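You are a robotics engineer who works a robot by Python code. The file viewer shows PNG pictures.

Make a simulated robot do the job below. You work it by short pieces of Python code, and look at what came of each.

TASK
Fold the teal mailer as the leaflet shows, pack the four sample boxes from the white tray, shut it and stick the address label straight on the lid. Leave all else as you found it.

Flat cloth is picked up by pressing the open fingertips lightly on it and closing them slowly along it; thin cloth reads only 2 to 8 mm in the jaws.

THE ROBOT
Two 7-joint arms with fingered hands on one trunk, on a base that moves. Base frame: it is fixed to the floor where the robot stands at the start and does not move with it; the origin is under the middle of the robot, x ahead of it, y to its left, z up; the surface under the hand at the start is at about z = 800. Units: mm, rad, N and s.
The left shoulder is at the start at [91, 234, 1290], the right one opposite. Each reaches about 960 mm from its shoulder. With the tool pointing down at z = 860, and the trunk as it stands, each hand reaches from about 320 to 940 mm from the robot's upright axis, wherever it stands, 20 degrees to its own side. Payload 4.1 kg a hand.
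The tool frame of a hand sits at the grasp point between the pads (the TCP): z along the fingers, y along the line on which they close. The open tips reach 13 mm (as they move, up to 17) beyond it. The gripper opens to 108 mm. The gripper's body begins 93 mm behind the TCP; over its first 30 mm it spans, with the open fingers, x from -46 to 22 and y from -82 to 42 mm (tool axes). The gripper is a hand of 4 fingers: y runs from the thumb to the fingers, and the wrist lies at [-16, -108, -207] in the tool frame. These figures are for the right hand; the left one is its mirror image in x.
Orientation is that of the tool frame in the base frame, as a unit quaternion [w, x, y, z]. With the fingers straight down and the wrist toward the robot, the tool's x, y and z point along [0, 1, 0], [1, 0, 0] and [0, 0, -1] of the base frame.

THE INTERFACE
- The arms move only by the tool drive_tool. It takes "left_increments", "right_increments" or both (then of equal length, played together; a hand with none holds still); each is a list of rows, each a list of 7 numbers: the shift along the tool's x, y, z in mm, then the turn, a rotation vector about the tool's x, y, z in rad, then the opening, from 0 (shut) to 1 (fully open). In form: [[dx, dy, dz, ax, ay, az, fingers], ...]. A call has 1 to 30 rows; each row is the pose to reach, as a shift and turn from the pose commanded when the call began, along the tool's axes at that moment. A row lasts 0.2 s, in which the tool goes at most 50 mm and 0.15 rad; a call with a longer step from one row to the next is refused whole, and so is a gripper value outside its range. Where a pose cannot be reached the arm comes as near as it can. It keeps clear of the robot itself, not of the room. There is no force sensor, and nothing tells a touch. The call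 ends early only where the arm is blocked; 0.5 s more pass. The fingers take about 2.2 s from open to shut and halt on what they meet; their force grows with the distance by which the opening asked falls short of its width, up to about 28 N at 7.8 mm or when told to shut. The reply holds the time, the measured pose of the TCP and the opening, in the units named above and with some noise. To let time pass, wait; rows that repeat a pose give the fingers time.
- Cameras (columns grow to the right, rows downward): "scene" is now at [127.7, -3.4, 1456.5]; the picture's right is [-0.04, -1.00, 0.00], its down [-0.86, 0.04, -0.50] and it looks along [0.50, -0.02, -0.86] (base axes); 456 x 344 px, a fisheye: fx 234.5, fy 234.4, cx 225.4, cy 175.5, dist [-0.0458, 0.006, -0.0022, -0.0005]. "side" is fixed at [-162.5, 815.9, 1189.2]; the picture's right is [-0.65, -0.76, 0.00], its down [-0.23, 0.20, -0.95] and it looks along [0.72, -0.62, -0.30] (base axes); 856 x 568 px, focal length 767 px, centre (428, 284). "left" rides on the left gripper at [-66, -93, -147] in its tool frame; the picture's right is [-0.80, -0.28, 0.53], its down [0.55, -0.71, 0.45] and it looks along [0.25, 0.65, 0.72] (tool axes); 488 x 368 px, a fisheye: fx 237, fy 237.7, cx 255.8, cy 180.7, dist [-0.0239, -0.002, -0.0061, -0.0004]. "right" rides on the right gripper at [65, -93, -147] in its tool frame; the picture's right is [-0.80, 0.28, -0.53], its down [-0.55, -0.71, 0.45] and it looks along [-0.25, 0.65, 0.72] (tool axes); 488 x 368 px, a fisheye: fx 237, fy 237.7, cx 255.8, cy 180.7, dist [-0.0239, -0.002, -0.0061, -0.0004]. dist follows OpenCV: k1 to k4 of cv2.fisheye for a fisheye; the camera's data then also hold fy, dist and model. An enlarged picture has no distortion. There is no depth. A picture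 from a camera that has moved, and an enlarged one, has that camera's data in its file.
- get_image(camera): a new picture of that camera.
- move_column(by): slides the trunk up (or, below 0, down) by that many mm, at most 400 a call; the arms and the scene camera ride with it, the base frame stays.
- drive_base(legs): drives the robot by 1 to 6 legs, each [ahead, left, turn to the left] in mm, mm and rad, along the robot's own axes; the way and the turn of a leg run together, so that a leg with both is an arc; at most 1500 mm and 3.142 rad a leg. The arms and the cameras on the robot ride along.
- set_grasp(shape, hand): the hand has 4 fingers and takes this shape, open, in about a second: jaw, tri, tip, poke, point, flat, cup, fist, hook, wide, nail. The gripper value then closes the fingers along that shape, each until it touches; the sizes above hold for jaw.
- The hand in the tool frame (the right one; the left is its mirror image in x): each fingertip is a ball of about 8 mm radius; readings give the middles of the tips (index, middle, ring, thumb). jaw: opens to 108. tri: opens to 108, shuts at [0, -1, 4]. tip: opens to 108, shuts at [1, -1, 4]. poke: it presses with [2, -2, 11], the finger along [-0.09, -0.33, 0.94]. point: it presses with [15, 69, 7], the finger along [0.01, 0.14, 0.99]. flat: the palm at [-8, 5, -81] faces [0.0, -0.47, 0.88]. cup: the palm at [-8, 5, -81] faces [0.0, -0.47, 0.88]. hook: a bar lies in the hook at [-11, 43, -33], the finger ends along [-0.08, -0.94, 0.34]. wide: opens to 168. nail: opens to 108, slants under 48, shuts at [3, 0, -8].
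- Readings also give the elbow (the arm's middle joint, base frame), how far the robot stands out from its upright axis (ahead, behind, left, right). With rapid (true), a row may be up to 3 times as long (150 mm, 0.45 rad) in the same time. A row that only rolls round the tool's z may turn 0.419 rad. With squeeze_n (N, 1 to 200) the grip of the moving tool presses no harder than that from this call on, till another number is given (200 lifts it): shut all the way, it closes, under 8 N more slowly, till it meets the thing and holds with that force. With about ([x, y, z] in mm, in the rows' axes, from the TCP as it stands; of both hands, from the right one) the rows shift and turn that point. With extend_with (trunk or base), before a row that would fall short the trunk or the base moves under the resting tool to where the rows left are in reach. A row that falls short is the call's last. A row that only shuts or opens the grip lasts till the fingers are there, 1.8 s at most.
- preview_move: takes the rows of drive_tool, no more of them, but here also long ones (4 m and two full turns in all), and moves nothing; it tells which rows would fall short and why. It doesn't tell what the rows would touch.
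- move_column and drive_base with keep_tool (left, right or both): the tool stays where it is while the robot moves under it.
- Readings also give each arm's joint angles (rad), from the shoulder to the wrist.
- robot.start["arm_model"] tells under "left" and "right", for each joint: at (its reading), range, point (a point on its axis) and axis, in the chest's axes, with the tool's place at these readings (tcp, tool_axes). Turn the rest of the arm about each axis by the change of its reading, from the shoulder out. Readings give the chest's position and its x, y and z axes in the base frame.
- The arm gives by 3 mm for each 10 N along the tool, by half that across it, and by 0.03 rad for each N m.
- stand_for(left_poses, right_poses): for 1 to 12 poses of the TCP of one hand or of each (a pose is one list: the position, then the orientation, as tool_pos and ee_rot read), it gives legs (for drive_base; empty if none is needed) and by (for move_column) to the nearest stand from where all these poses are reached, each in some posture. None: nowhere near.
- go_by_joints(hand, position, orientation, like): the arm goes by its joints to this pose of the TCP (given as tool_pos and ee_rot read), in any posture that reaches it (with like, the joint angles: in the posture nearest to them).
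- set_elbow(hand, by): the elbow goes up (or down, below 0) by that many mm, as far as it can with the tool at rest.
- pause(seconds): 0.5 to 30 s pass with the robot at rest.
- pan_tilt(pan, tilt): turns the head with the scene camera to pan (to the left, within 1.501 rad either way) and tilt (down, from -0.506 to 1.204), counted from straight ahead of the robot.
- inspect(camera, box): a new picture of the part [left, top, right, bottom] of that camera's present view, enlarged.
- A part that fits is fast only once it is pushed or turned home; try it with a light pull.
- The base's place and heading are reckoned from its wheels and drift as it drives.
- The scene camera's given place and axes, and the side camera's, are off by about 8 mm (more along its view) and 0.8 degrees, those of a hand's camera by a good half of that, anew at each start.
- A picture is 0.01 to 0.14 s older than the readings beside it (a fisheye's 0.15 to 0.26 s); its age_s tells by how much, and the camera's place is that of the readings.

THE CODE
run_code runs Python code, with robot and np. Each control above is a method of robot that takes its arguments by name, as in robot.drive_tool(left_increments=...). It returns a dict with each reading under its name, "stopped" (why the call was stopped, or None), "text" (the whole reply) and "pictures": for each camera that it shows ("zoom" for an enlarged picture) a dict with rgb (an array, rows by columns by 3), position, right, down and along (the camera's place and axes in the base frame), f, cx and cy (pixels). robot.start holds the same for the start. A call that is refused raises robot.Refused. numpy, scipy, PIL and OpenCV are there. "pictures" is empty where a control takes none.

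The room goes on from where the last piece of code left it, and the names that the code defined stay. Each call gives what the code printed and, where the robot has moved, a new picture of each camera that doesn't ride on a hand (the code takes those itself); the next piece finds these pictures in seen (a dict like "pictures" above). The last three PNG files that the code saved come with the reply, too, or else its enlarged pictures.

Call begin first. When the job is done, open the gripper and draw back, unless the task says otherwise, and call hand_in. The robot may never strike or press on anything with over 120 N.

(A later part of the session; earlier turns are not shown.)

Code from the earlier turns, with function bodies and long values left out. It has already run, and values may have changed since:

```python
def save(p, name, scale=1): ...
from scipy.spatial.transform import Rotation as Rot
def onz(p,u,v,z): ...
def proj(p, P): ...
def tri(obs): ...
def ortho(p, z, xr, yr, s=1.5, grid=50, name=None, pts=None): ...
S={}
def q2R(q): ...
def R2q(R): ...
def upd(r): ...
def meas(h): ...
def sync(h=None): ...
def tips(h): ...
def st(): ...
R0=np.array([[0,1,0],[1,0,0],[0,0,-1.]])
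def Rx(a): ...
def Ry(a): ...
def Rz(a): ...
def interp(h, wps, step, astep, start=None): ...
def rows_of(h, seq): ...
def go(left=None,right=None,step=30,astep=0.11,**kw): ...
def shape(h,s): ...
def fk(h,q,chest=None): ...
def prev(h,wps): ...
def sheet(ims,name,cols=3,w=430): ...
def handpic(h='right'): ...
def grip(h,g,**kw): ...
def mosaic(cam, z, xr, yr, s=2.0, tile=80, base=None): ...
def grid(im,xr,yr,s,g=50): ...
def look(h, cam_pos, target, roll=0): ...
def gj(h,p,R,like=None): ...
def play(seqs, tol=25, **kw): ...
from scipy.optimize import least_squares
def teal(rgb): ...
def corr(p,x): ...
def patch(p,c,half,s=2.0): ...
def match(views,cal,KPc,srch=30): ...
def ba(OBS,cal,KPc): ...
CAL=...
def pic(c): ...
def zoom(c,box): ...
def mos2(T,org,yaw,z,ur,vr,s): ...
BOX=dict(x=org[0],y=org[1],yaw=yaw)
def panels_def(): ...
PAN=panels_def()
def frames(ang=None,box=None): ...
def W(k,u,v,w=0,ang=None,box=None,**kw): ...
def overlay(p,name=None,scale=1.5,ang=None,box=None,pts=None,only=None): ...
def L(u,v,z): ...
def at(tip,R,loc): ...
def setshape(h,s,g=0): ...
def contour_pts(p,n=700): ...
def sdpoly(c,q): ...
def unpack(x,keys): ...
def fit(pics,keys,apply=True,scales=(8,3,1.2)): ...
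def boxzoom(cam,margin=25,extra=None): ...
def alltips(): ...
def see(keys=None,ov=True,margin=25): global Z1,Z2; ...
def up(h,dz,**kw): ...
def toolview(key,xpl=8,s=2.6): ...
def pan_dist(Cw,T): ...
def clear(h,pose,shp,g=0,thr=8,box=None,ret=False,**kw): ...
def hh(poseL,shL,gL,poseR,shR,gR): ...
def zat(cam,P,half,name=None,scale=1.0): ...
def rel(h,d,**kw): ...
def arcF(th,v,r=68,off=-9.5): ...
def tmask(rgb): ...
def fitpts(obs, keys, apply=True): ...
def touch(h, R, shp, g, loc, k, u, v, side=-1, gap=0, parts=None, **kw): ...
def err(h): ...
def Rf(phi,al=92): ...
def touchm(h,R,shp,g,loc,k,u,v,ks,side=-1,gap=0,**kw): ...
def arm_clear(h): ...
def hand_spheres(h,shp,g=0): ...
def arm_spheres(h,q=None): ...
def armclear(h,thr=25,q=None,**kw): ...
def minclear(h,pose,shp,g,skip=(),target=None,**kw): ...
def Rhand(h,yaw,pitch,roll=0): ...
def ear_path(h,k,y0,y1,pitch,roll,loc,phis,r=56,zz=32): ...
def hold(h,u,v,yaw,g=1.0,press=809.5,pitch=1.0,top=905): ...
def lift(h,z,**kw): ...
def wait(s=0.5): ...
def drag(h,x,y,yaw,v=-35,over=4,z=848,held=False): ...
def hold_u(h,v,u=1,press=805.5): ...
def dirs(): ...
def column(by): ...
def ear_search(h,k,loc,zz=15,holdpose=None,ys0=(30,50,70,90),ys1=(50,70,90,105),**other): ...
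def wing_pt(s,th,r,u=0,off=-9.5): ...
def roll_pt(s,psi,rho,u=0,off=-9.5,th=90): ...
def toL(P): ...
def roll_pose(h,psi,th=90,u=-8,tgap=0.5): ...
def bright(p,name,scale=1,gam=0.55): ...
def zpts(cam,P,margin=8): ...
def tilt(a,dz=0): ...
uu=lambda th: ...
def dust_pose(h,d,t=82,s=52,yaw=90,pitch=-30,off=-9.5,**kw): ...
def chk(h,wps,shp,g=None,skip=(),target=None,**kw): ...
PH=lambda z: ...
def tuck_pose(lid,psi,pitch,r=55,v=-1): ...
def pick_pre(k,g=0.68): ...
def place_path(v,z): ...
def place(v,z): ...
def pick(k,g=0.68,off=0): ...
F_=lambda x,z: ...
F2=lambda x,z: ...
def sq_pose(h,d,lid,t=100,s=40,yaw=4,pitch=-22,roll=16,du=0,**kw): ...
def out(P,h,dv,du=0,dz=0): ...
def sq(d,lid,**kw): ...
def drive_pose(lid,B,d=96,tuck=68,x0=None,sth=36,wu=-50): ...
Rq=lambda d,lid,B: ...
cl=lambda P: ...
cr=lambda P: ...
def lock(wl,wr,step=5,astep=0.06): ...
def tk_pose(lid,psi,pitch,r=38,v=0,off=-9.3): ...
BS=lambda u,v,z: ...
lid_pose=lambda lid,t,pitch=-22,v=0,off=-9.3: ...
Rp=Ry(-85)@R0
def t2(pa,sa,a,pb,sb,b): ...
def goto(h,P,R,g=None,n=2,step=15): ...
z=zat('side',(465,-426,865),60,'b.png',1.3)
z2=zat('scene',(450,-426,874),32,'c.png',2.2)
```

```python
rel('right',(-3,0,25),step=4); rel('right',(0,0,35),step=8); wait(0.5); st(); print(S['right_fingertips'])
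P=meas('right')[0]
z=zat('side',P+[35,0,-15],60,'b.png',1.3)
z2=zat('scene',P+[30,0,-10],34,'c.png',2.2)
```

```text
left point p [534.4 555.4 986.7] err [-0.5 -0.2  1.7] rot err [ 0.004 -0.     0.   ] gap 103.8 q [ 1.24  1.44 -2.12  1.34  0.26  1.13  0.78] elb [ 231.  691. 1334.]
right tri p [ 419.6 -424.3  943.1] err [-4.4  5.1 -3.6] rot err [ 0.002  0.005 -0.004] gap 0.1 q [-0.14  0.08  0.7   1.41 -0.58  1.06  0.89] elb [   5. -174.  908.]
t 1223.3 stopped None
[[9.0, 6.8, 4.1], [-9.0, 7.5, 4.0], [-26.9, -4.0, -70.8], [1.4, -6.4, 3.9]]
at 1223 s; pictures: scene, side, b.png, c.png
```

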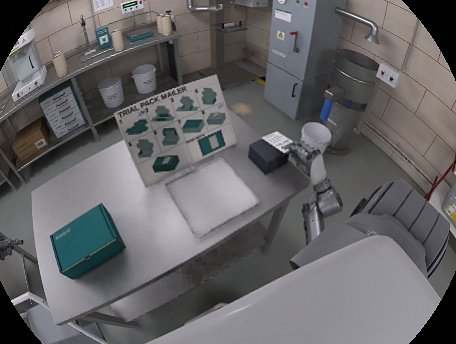

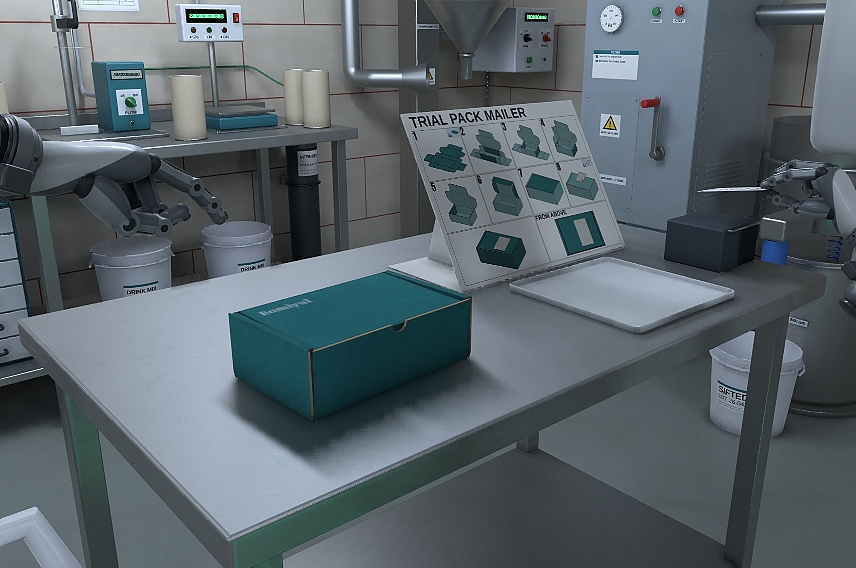

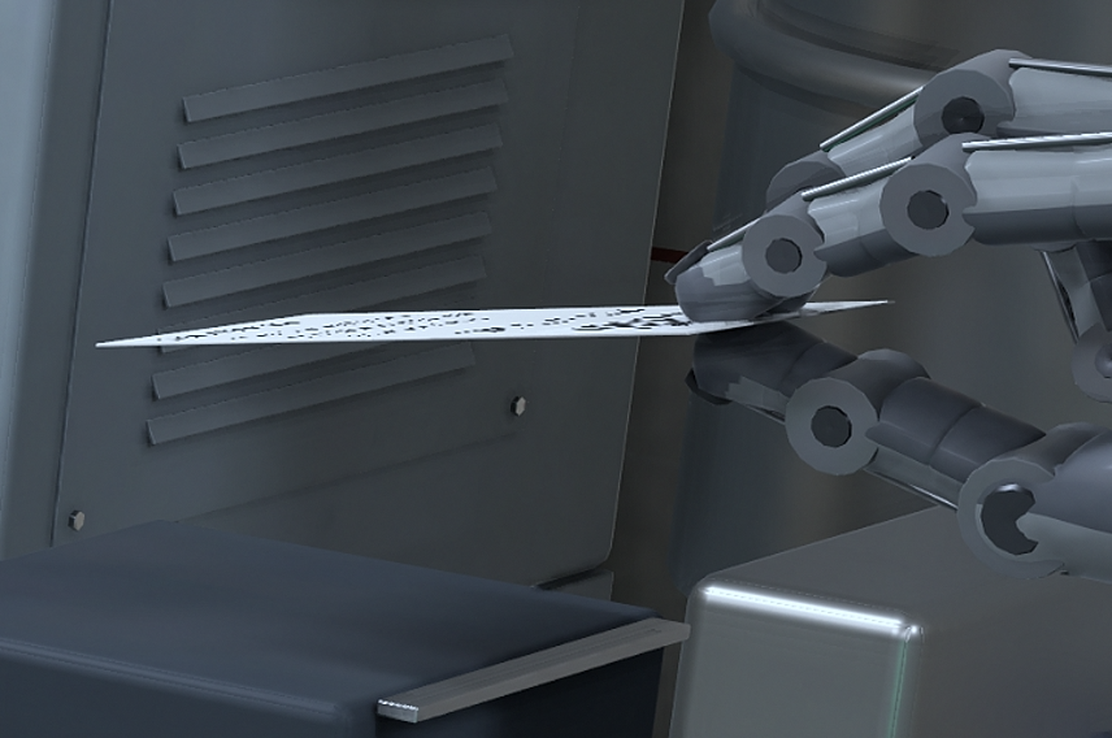

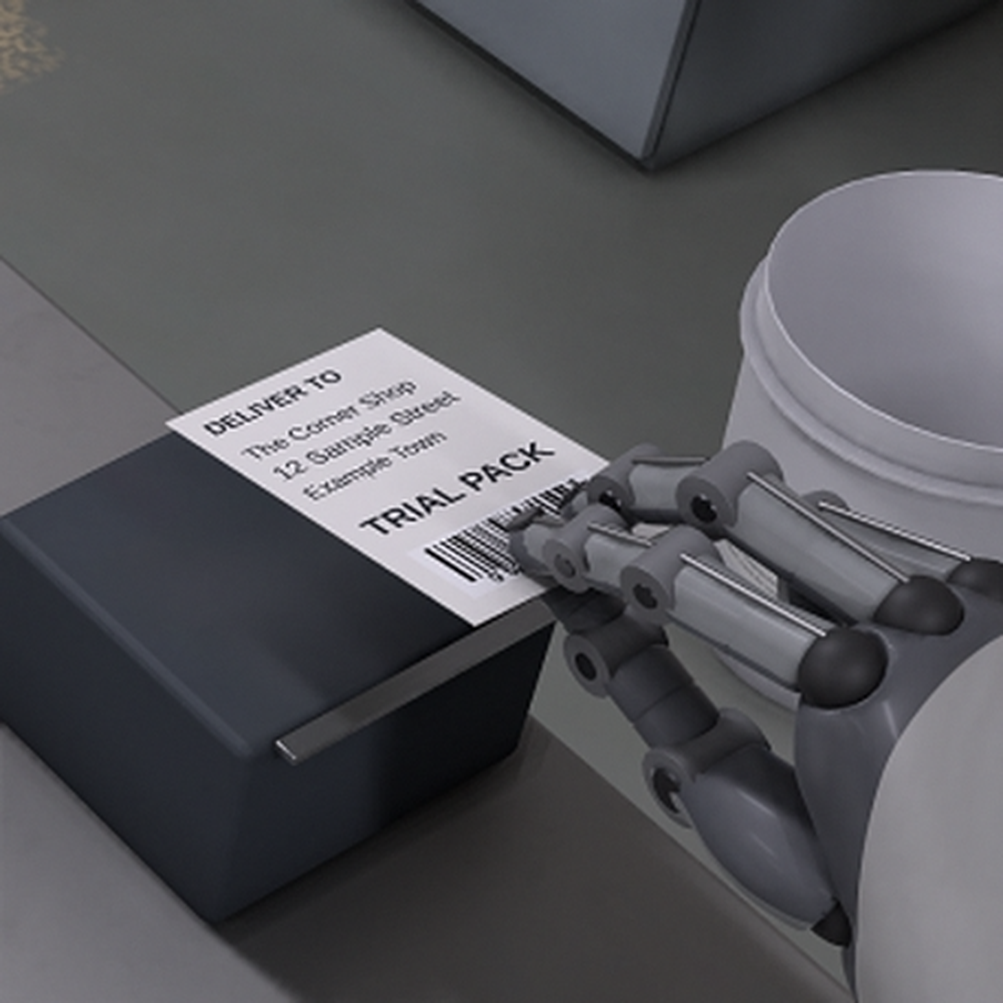

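```python
LC={'fl':(57,38,0),'fr':(57,-38,0),'nl':(-57,38,0),'nr':(-57,-38,0)}
def fitlabel(obs,P0,R0_):
    def res(x):
        R=Rot.from_rotvec(x[3:]).as_matrix()@R0_; o=[]
        for p,s,px,py,k in obs:
            P=x[:3]+R@np.array(LC[k],float); o.append((proj(p,P)[0]-(np.array([px,py])/s-0.5))*np.linalg.norm(P-p['position'])/p['f'])
        return np.concatenate(o)
    x=least_squares(res,np.r_[P0,0,0,0]).x; R=Rot.from_rotvec(x[3:]).as_matrix()@R0_
    print('label centre',x[:3].round(1),'yaw,pitch(down),roll(left up)',Rot.from_matrix(R).as_euler('ZYX',degrees=True).round(2),'res',np.abs(res(x)).max().round(2))
    return x[:3],R
Pl,Rl=fitlabel([(z2,2.2,165,420,'fl'),(z2,2.2,380,328,'fr'),(z2,2.2,473,626,'nl'),(z,1.3,96,345,'fl'),(z,1.3,305,315,'fr'),(z,1.3,893,301,'nr')],P+[50,0,-10],np.eye(3))
ph,Rh=meas('right'); LH=(Rh.T@(Pl-ph),Rh.T@Rl); print(LH[0].round(1),LH[1].round(3))
def hand_for(Pl,Rl): Rh=Rl@LH[1].T; return (np.array(Pl,float)-Rh@LH[0],Rh)
def label_target(slope,h=0,du=0,dv=0,dyaw=0,roll=0):
    Rl=Rz(BOX['yaw']+dyaw)@Ry(slope)@Rx(roll); F=L(57+du,-19.5+dv,881.3+h); return F-Rl@np.array([57,0,0.]),Rl
for s in(14,17,20,23,26):
    ps_=hand_for(*label_target(s)); print(s,toL(ps_[0]).round(1),clear('right',ps_,'tri',0.0,thr=12),clear('right',ps_,'tri',0.1,thr=3))
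go(right=((425,-424,1000),Ry(-80)@R0),step=12); go(right=((440,-150,1020),Ry(-75)@R0),step=20); st(); print(armclear('right',60))
```

```text
label centre [ 469.3 -424.5  934.5] yaw,pitch(down),roll(left up) [-0.17  9.42  2.9 ] res 0.76
[ 0.  -4.  50.3] [[ 0.001  0.999 -0.049]
 [-0.072  0.048  0.996]
 [ 0.997  0.003  0.072]]
14 [-47.2 -19.4 907.6] {'F': {'t1': -4, 't2': 3}, 'lid': {'t1': 1, 't2': 2}, 'tuck': {'t1': 1, 't2': 2}} {'F': {'t1': -8, 't2': 0}, 'lid': {'t1': -1, 't2': -2}, 'tuck': {'t1': -1, 't2': -2}}
17 [-45.7 -19.4 913. ] {'F': {'t1': 3, 't2': 9}, 'lid': {'t1': 7, 't2': 9}, 'tuck': {'t1': 7, 't2': 9}} {'F': {'t1': -1}}
20 [-43.9 -19.4 918.3] {'F': {'t1': 9}} {}
23 [-41.8 -19.4 923.6] {} {}
26 [-39.4 -19.4 928.7] {} {}
left point p [534.5 555.2 986.7] err [-0.4 -0.4  1.7] rot err [ 0.004 -0.     0.   ] gap 103.8 q [ 1.24  1.44 -2.12  1.35  0.26  1.12  0.78] elb [ 233.  691. 1335.]
right tri p [ 435.4 -146.4 1017.4] err [-4.6  3.6 -2.6] rot err [ 0.002 -0.001 -0.002] gap 0.1 q [-0.51 -0.11 -0.12  2.15 -0.44  0.3   0.35] elb [-116.  -71.  942.]
t 1228.3 stopped None
{}
at 1228 s; pictures: scene, side
```

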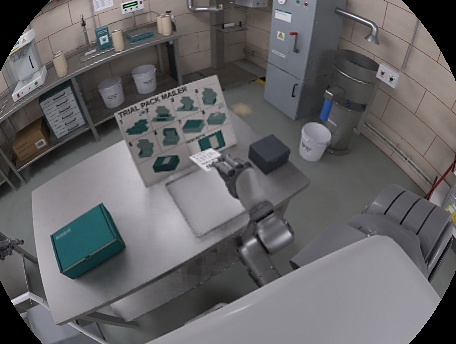

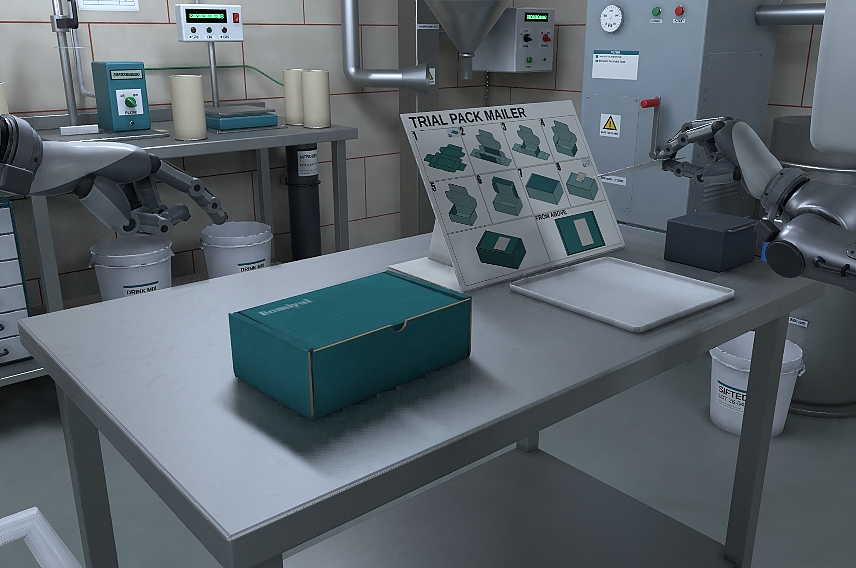

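```python
eR=err('right')
r=upd(robot.drive_base(legs=[[0,200,0]],keep_tool='left')); print(r['stopped'],r['robot x, y, heading'])
sync('right')
r=upd(robot.set_elbow(hand='right',by=60)); print(r['stopped'])
r=upd(robot.pan_tilt(pan=0,tilt=1.04)); st()
hp=hand_for(*label_target(20)); hh_=hand_for(*label_target(20,h=60))
r=prev('right',[((470,150,1020),Ry(-75)@R0),hh_,hp])
print(chk('right',[((470,150,1020),Ry(-75)@R0),hh_,hp],'tri'))
```

```text
None [-30.9, 310.5, 0.001]
None
left point p [531.3 555.5 986.1] err [-3.6 -0.1  1.1] rot err [0.004 0.    0.002] gap 103.8 q [ 1.27  1.37 -1.97  1.82  0.3   0.56  0.8 ] elb [ 257.  875. 1330.]
right tri p [ 436.5   53.1 1017.1] err [ 0.2  0.  -0.2] rot err [-0.     0.002 -0.002] gap 0.1 q [-0.41  0.61 -0.43  2.44  1.53  0.62 -1.35] elb [ -93. -132.  992.]
t 1237.5 stopped None
every row is in reach
right fingertips at the last pose, as now bent (base frame): [[505.0, 312.0, 924.0], [506.0, 294.0, 925.0], [433.0, 270.0, 935.0], [502.0, 303.0, 912.0]]
((9.3, 'F', 't1'), 41, 42)
at 1237 s; pictures: scene, side
```

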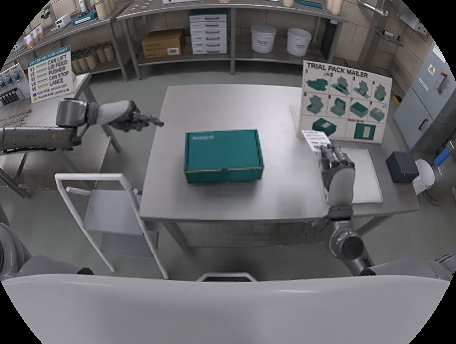

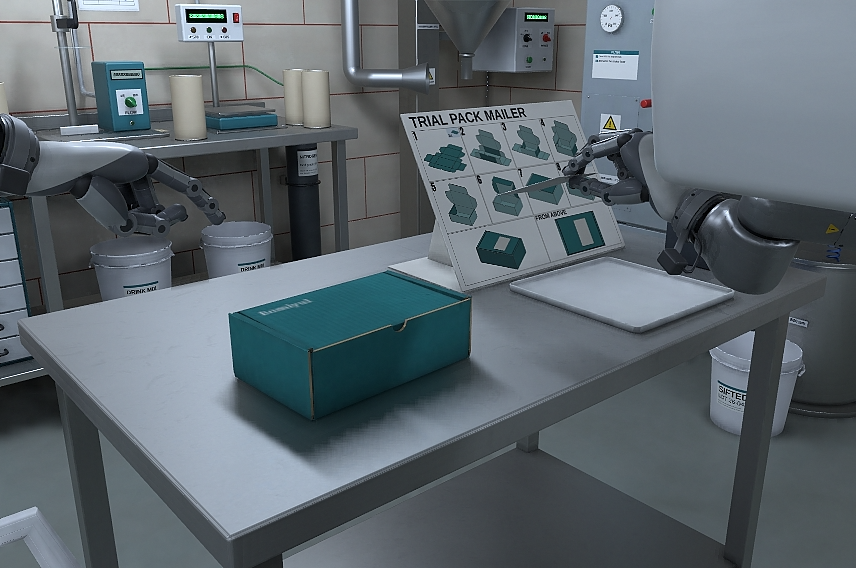

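```python
pts=[L(u,v,z_) for u in(-80,80) for v in(-123,123) for z_ in(800,882)]
Z1=zpts('side',pts,6); Z2=zpts('scene',pts,3); save(Z1,'a.png',1.5); save(Z2,'b.png',2.6)
for nm,Z,s in(('side',Z1,1.5),('scene',Z2,2.6)):
    print(nm,[((k,u),((proj(Z,W(k,u,v,0))[0]+.5)*s).round().tolist()) for k,v in(('sL',200.5),('sR',-200.5)) for u in(-78,78)])
print(list(PAN.keys()))
```

```text
side [(('sL', -78), [446.0, 454.0]), (('sL', 78), [43.0, 267.0]), (('sR', -78), [1242.0, 182.0]), (('sR', 78), [821.0, 51.0])]
scene [(('sL', -78), [65.0, 807.0]), (('sL', 78), [80.0, 283.0]), (('sR', -78), [1120.0, 742.0]), (('sR', 78), [1028.0, 229.0])]
['base', 'F', 'B', 'lid', 'tuck', 'eFL', 'eBL', 'sL', 'bL', 'iL', 'dL', 'eFR', 'eBR', 'sR', 'bR', 'iR', 'dR']
at 1237 s; pictures: a.png, b.png
```

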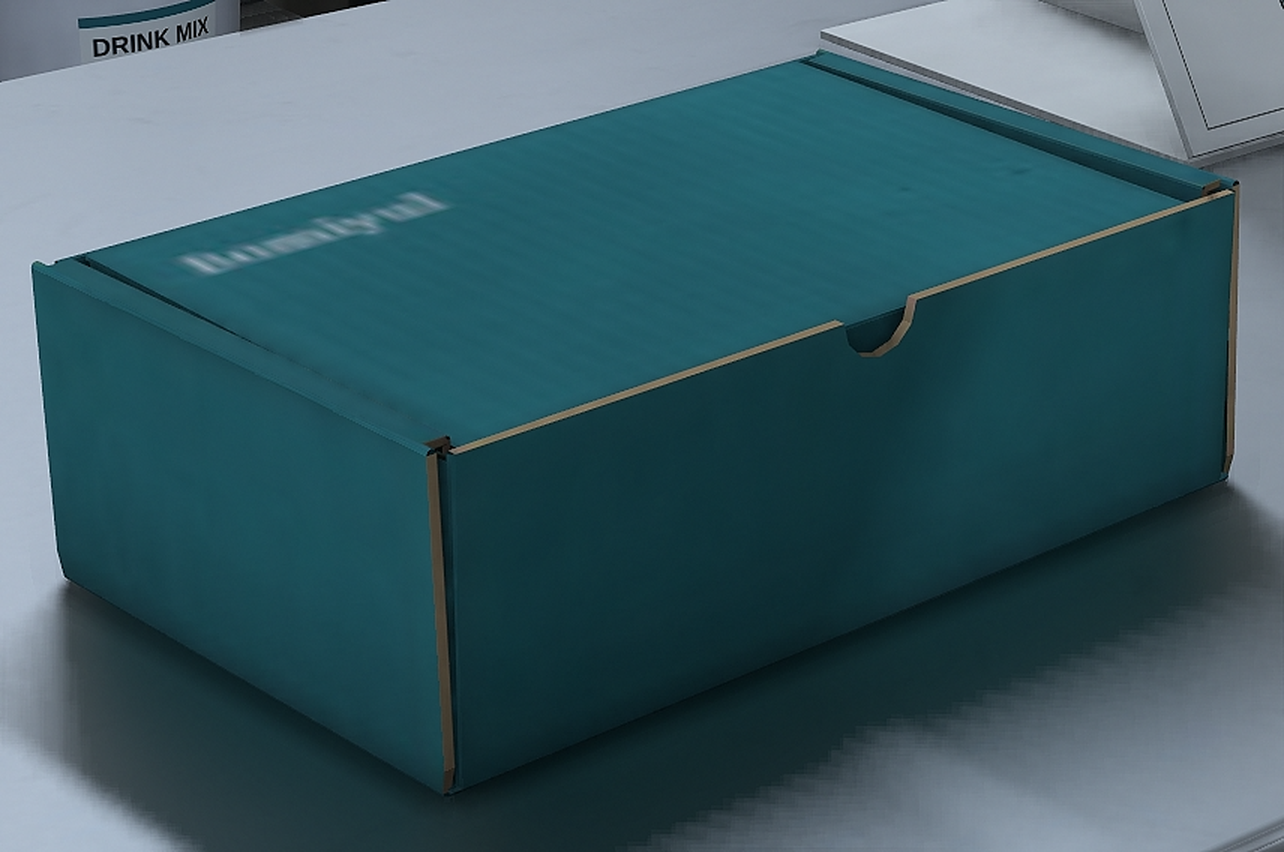

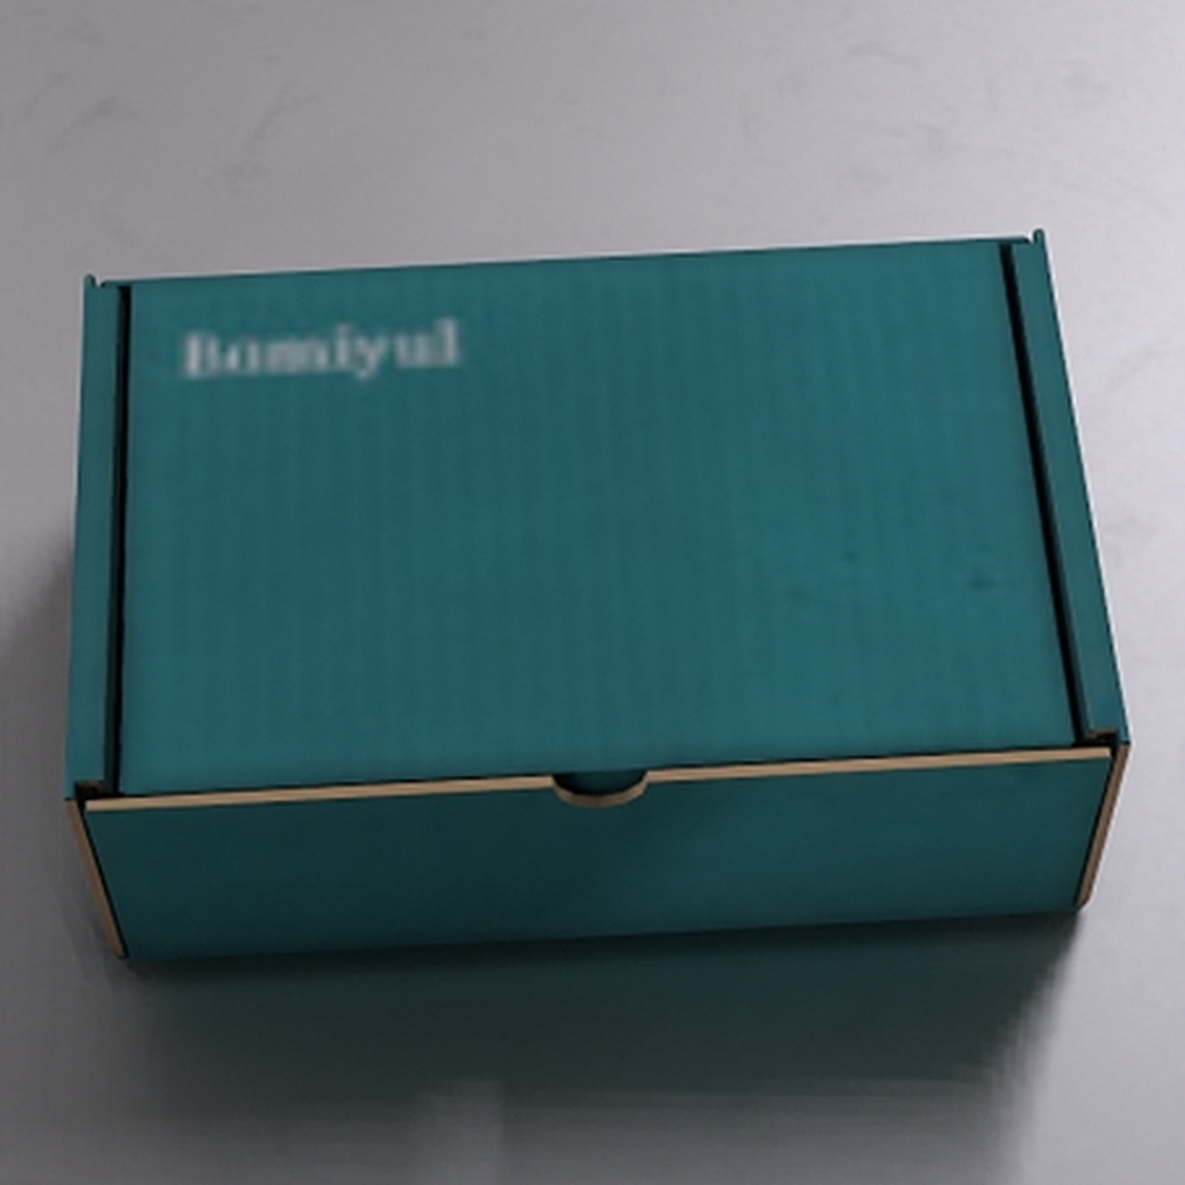

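```python
oS=[(Z1,1.5,433,456,'sL',-78,200.5),(Z1,1.5,37,265,'sL',78,200.5),(Z1,1.5,1237,184,'sR',-78,-200.5),(Z1,1.5,820,51,'sR',78,-200.5)]
oC=[(Z2,2.6,70,798,'sL',-78,200.5),(Z2,2.6,90,276,'sL',78,200.5),(Z2,2.6,1125,742,'sR',-78,-200.5),(Z2,2.6,1038,231,'sR',78,-200.5)]
fitpts(oS,['x','y','yaw'],False); fitpts(oC,['x','y','yaw'],False); fitpts(oS+oC,['x','y','yaw'])
for a,b in zip(oS,oC):
    X,e=t2(Z1,1.5,a[2:4],Z2,2.6,b[2:4]); print(X,e,toL(X).round(1))
for a,b in [((1020,172),(980,578)),((905,188),(850,555))]:
    X,e=t2(Z1,1.5,a,Z2,2.6,b); print('speck',X,e,toL(X).round(1))
for a in [(102,285),(1025,238),(131,290),(122,790),(1000,248),(1072,740),(460,345)]:
    print(a,toL(onz(Z2,a[0]/2.6-.5,a[1]/2.6-.5,881 if a[1]<500 else 877)).round(1))
go(right=((470,150,1020),Ry(-75)@R0),step=18); st(); print(armclear('right',60))
go(right=hand_for(*label_target(20,h=60)),step=15); wait(0.5); st(); print(armclear('right',80))
```

```text
{'x': 542.0, 'y': 326.8, 'yaw': 3.6} res 0.4
{'x': 542.5, 'y': 323.7, 'yaw': 3.5} res 0.3
{'x': 543.1, 'y': 324.7, 'yaw': 3.6} res 1.4
[459.1 440.5 878.2] 0.6 [-76.6 120.8 878.2]
[615.2 450.3 878.6] 0.8 [ 79.8 120.9 878.6]
[474.  198.1 878.8] 0.7 [ -76.8 -122.1  878.8]
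[629.6 208.1 879. ] 1.0 [  79.1 -121.8  879. ]
speck [521.7 228.4 876.5] 0.4 [-27.3 -94.8 876.5]
speck [528.5 259.6 877.3] 0.9 [-18.6 -64.1 877.3]
(102, 285) [ 73.5 116.7 881. ]
(1025, 238) [  74.1 -118.2  881. ]
(131, 290) [ 71.4 109.4 881. ]
(122, 790) [-75.  108.7 877. ]
(1000, 248) [  71.2 -111.4  881. ]
(1072, 740) [ -75.1 -110.7  877. ]
(460, 345) [ 48.2  26.9 881. ]
left point p [531.4 556.1 985.9] err [-3.5  0.5  0.9] rot err [0.004 0.    0.002] gap 103.8 q [ 1.27  1.37 -1.97  1.82  0.3   0.56  0.81] elb [ 257.  875. 1330.]
right tri p [ 472.   149.  1018.5] err [ 2.  -1.  -1.5] rot err [ 0.001 -0.    -0.003] gap 0.1 q [-0.25  0.42 -0.57  2.38  1.63  0.63 -1.66] elb [-39. -67. 939.]
t 1239.2 stopped None
{}
left point p [531.3 556.  986. ] err [-3.6  0.4  1. ] rot err [0.004 0.    0.002] gap 103.8 q [ 1.27  1.37 -1.97  1.83  0.3   0.56  0.81] elb [ 258.  875. 1333.]
right tri p [501.1 303.2 977.9] err [ 0.6  0.6 -0.4] rot err [ 0.005  0.001 -0.001] gap 0.1 q [-0.05  0.21 -0.83  2.11  1.5   0.72 -1.72] elb [ 35.  15. 913.]
t 1242.5 stopped None
{'table': (78, 0)}
at 1243 s; pictures: scene, side
```

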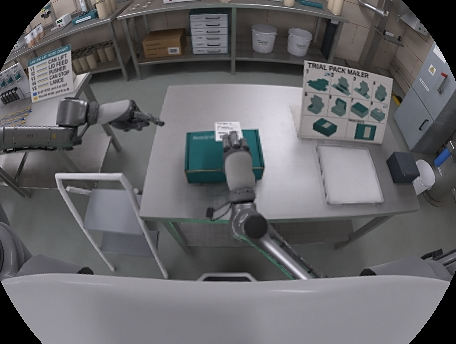

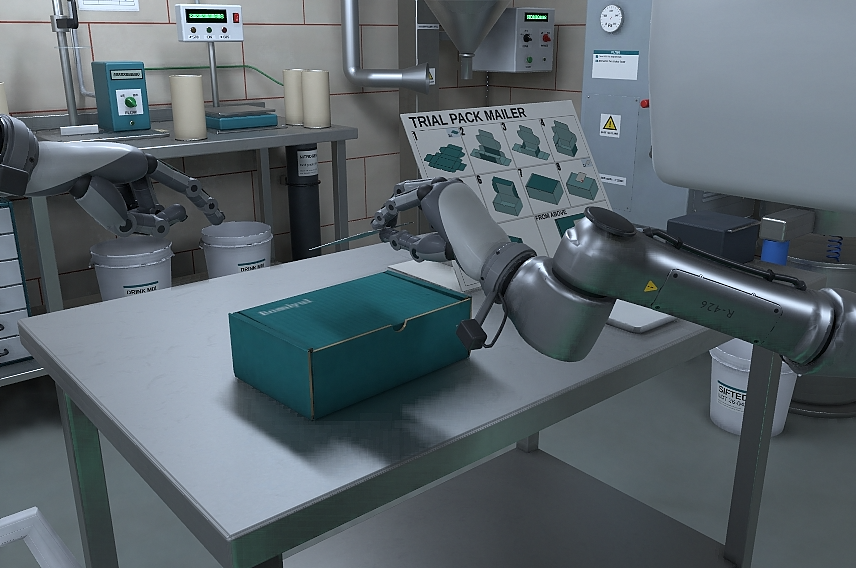

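```python
Rm=np.array([Z1['right'],Z1['down'],Z1['along']]).T
CAL['side'][:3]+=Rm.T@np.array([0.5,-3.1,0]); BOX.update(x=542.5,y=323.7,yaw=3.55)
goto('right',*hand_for(*label_target(20,h=20)),step=8); st(); print(armclear('right',80),clear('right',meas('right'),'tri',0,thr=60).get('table'))
def lab_now():
    p,R=meas('right'); return p+R@LH[0],R@LH[1]
def shot():
    global Z1,Z2
    pts=[L(u,v,z_) for u in(-80,80) for v in(-123,123) for z_ in(875,900)]
    Z1=zpts('side',pts+[L(-60,-20,960)],6); Z2=zpts('scene',pts,3); save(Z1,'a.png',1.5); save(Z2,'b.png',2.6)
shot()
Pl,Rl=lab_now()
for Z,s in((Z1,1.5),(Z2,2.6)): print({k:((proj(Z,Pl+Rl@np.array(c,float))[0]+.5)*s).round().tolist() for k,c in LC.items()})
Z3=zpts('right',[Pl+Rl@np.array(c,float) for c in LC.values()]+[L(-78,60,880),L(78,60,880)],25); save(Z3,'c.png',2)
print({k:((proj(Z3,Pl+Rl@np.array(c,float))[0]+.5)*2).round().tolist() for k,c in LC.items()})
```

```text
right at [500.6 300.9 938.3] off [ 0.7 -0.7 -0. ] rot [ 0.15  0.16 -0.24]
left point p [531.4 556.  986. ] err [-3.5  0.4  1. ] rot err [0.004 0.    0.002] gap 103.8 q [ 1.27  1.37 -1.97  1.83  0.3   0.56  0.81] elb [ 258.  875. 1333.]
right tri p [500.6 300.9 938.3] err [ 1.3 -0.1 -0.4] rot err [ 0.003  0.003 -0.004] gap 0.1 q [-0.05  0.22 -0.87  1.99  1.38  0.78 -1.56] elb [ 39.  10. 915.]
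t 1244.7 stopped None
{'table': (44, 0)} {'wrist': 54}
{'fl': [447.0, 325.0], 'fr': [687.0, 263.0], 'nl': [720.0, 263.0], 'nr': [968.0, 199.0]}
{'fl': [495.0, 365.0], 'fr': [799.0, 352.0], 'nl': [505.0, 616.0], 'nr': [850.0, 600.0]}
{'fl': [475.0, 446.0], 'fr': [660.0, 557.0], 'nl': [628.0, 289.0], 'nr': [877.0, 462.0]}
at 1245 s; pictures: scene, side, a.png, b.png, c.png
```

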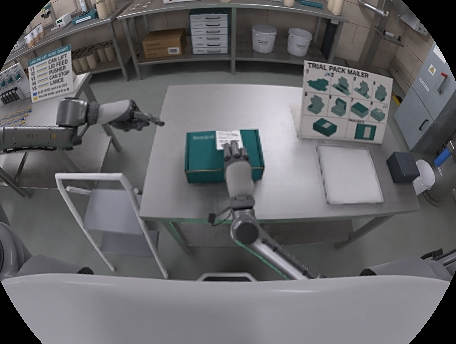

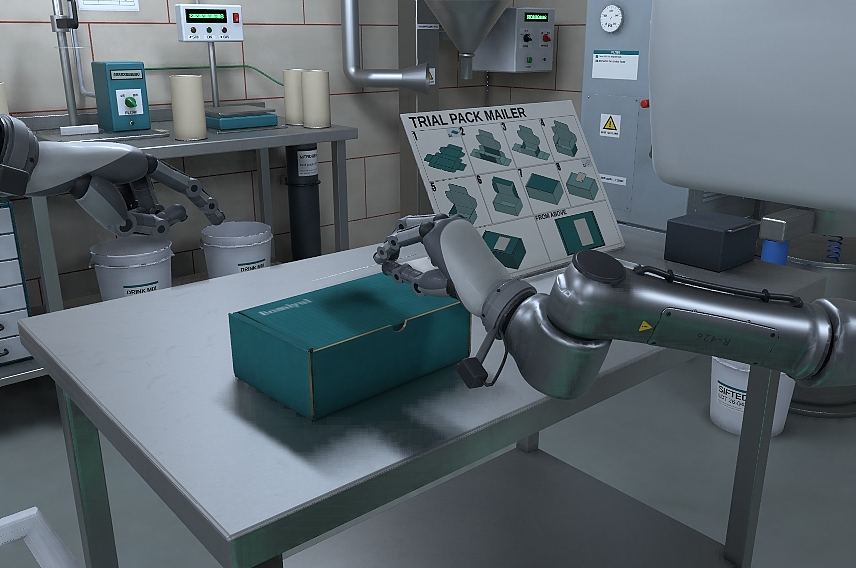

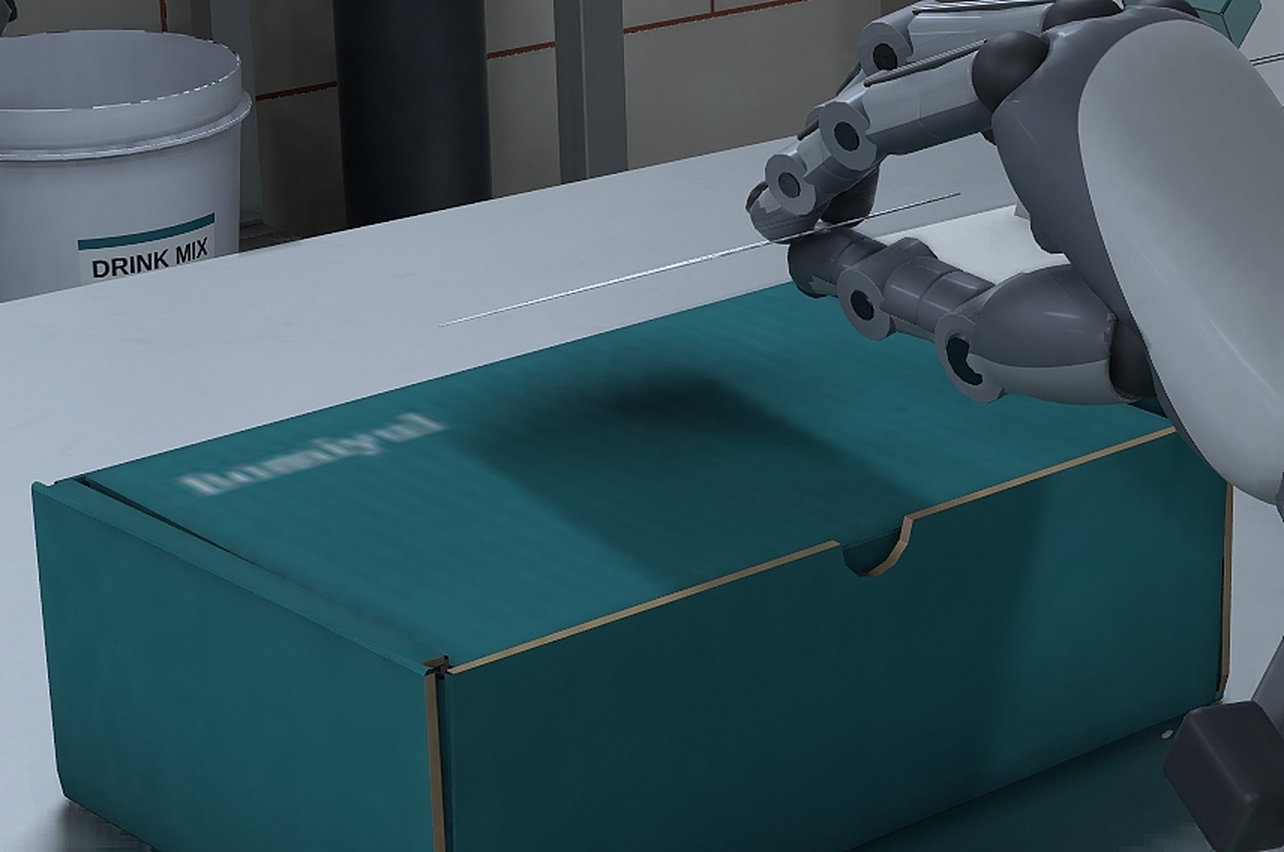

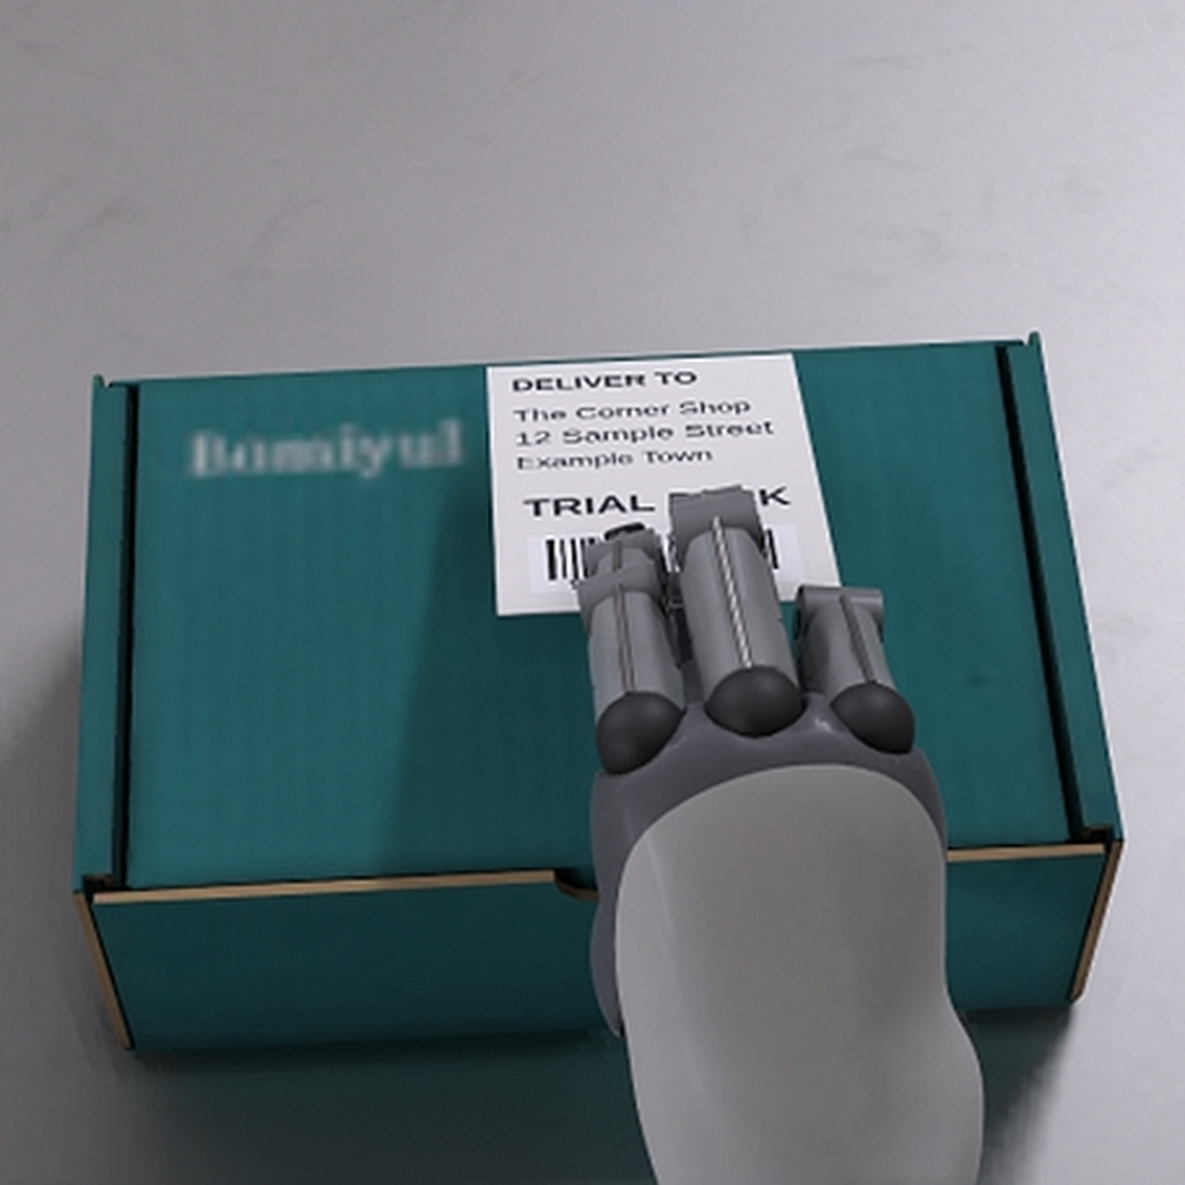

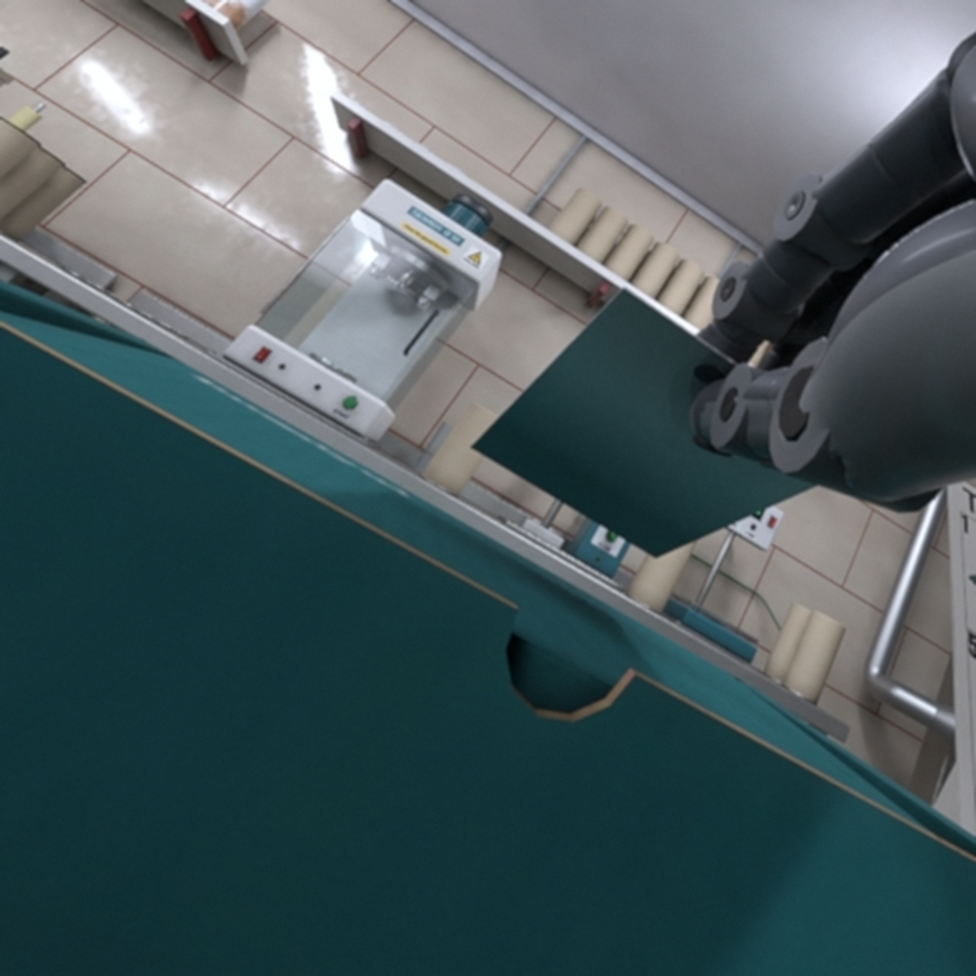

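```python
fitpts([(Z2,2.6,80,892,'sL',-78,200.5),(Z2,2.6,98,376,'sL',78,200.5),(Z2,2.6,1117,840,'sR',-78,-200.5),(Z2,2.6,1033,332,'sR',78,-200.5)],['x','y','yaw'],False)
oA=[(Z2,2.6,486,366,'fl'),(Z2,2.6,792,353,'fr'),(Z2,2.6,497,615,'nl'),(Z1,1.5,440,326,'fl'),(Z1,1.5,960,194,'nr')]
oB=[(Z3,2,472,446,'fl'),(Z3,2,656,558,'fr'),(Z3,2,622,289,'nl')]
print('pred',Pl.round(1),Rot.from_matrix(Rl).as_euler('ZYX',degrees=True).round(2))
fitlabel(oA,Pl,Rl); P2,R2=fitlabel(oA+oB,Pl,Rl)
for k,c in LC.items(): print(k,toL(P2+R2@np.array(c,float)).round(1))
ph,Rh=meas('right'); LH=(Rh.T@(P2-ph),Rh.T@R2); print(LH[0].round(1))
print('lid top at u=57,0,-57:',[W('lid',155.5+(74-u),0,-1.5).round(1) for u in(57,0,-57)])
RL=Rhand('left',80,-25); loc=np.array([-15.1,67.4,-0.2])
for tip in [L(50,-19.5,892),L(50,-19.5,930)]:
    pl=at(tip,RL,loc); print(hh(pl,'point',0,hand_for(*label_target(20)),'tri',0.1),clear('left',pl,'point',0,thr=25))
print(S['left_fingertips'])
r=prev('left',[at(L(50,60,960),RL,loc),at(L(50,-19.5,930),RL,loc),at(L(50,-19.5,886),RL,loc)])
```

```text
{'x': 542.9, 'y': 322.5, 'yaw': 3.5} res 0.4
pred [547.8 303.6 920.6] [ 3.37 20.16  0.16]
label centre [547.4 305.7 921.4] yaw,pitch(down),roll(left up) [ 3.42 20.66 -0.08] res 0.45
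label centre [548.3 305.1 920.5] yaw,pitch(down),roll(left up) [ 3.34 20.6  -0.08] res 0.91
fl [ 58.1  18.9 900.4]
fr [ 57.9 -57.1 900.5]
nl [-48.6  19.3 940.5]
nr [-48.8 -56.7 940.6]
[ 1.5 -3.9 50.9]
lid top at u=57,0,-57: [array([602.5, 327.4, 880.9]), array([545.7, 323.9, 879.4]), array([488.8, 320.4, 877.9])]
(71, 'i1', 'itip') {'B': {'i2': 21, 'itip': 19, 'm2': 14, 'r1': 11, 't2': 25, 'm1': 15, 'r2': 10}, 'lid': {'i1': 20, 't1': 4, 'i2': 6, 'itip': 3, 'm2': 8, 'ttip': 15, 'r1': 11, 't2': 3, 'm1': 9, 'r2': 10, 't0': 20}, 'dL': {'t1': 24}}
(72, 'i2', 'itip') {}
[[-15.1, 67.4, -0.2], [10.9, -8.6, -60.9], [26.9, -9.9, -67.8], [-11.6, 33.4, -28.8]]
every row is in reach
left fingertips at the last pose, as now bent (base frame): [[591.0, 308.0, 885.0], [594.0, 405.0, 909.0], [608.0, 414.0, 915.0], [585.0, 350.0, 897.0]]
at 1245 s; pictures: scene, side
```

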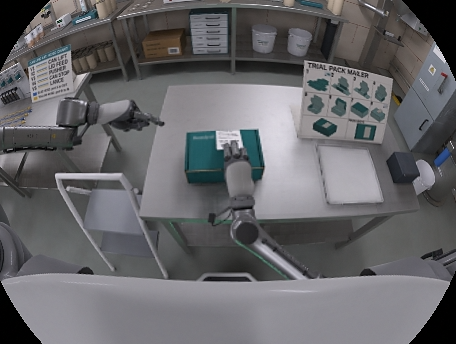

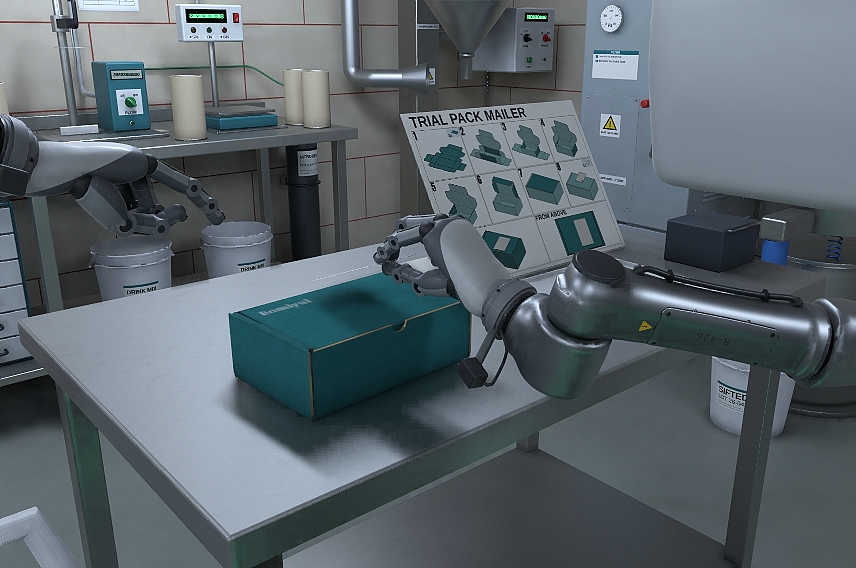

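```python
BOX.update(x=542.7,y=323.1,yaw=3.55)
RL=Rhand('left',80,-8)
wl=[at(L(50,80,985),RL,loc),at(L(50,-19.5,935),RL,loc)]
print(chk('left',wl,'point',0),clear('left',at(L(50,-19.5,888),RL,loc),'point',0,thr=15),hh(at(L(50,-19.5,888),RL,loc),'point',0,hand_for(*label_target(20)),'tri',0.1))
r=prev('left',wl+[at(L(50,-19.5,886),RL,loc)])
goto('right',*hand_for(*label_target(20,h=1.5,du=0.5,dyaw=0.2)),step=4)
go(left=wl,step=20); goto('left',*at(L(50,-19.5,912),RL,loc),step=8); st(); print(armclear('right',80),armclear('left',80))
print(toL(tips('left')[0]).round(1)); shot()
Pl,Rl=lab_now()
for k,c in LC.items(): print(k,toL(Pl+Rl@np.array(c,float)).round(1))
Z3=zpts('right',[Pl+Rl@np.array(c,float) for c in LC.values()],20); save(Z3,'c.png',2)
```

```text
((46.1, 'lid', 'itip'), 26, 27) {'lid': {'i2': 3, 'itip': -1}} (71, 'i1', 'itip')
every row is in reach
left fingertips at the last pose, as now bent (base frame): [[591.0, 308.0, 885.0], [597.0, 394.0, 936.0], [612.0, 401.0, 942.0], [586.0, 344.0, 909.0]]
right at [500.1 297.8 919.9] off [ 0.1 -1.3  0.3] rot [-0.27  0.18 -0.41]
left at [593.9 374.6 902.1] off [ 1.  -0.5 -0.3] rot [0.37 0.08 0.15]
left point p [593.9 374.6 902.1] err [-2.4  0.3 -1. ] rot err [0.006 0.001 0.003] gap 103.8 q [ 1.45  0.82 -2.1   1.61  0.24  0.19  1.14] elb [ 404.  716. 1302.]
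right tri p [500.3 297.5 919.7] err [ 1.3 -1.1 -0.6] rot err [-0.002  0.003 -0.005] gap 0.1 q [-0.04  0.23 -0.9   1.93  1.31  0.82 -1.48] elb [ 40.  12. 913.]
t 1253.7 stopped None
{'table': (29, 0)} {}
[ 51.2 -20.2 911.2]
fl [ 57.6  16.2 882.4]
fr [ 57.5 -59.8 882.6]
nl [-49.3  16.5 921.8]
nr [-49.5 -59.5 922. ]
at 1254 s; pictures: scene, side, a.png, b.png, c.png
```

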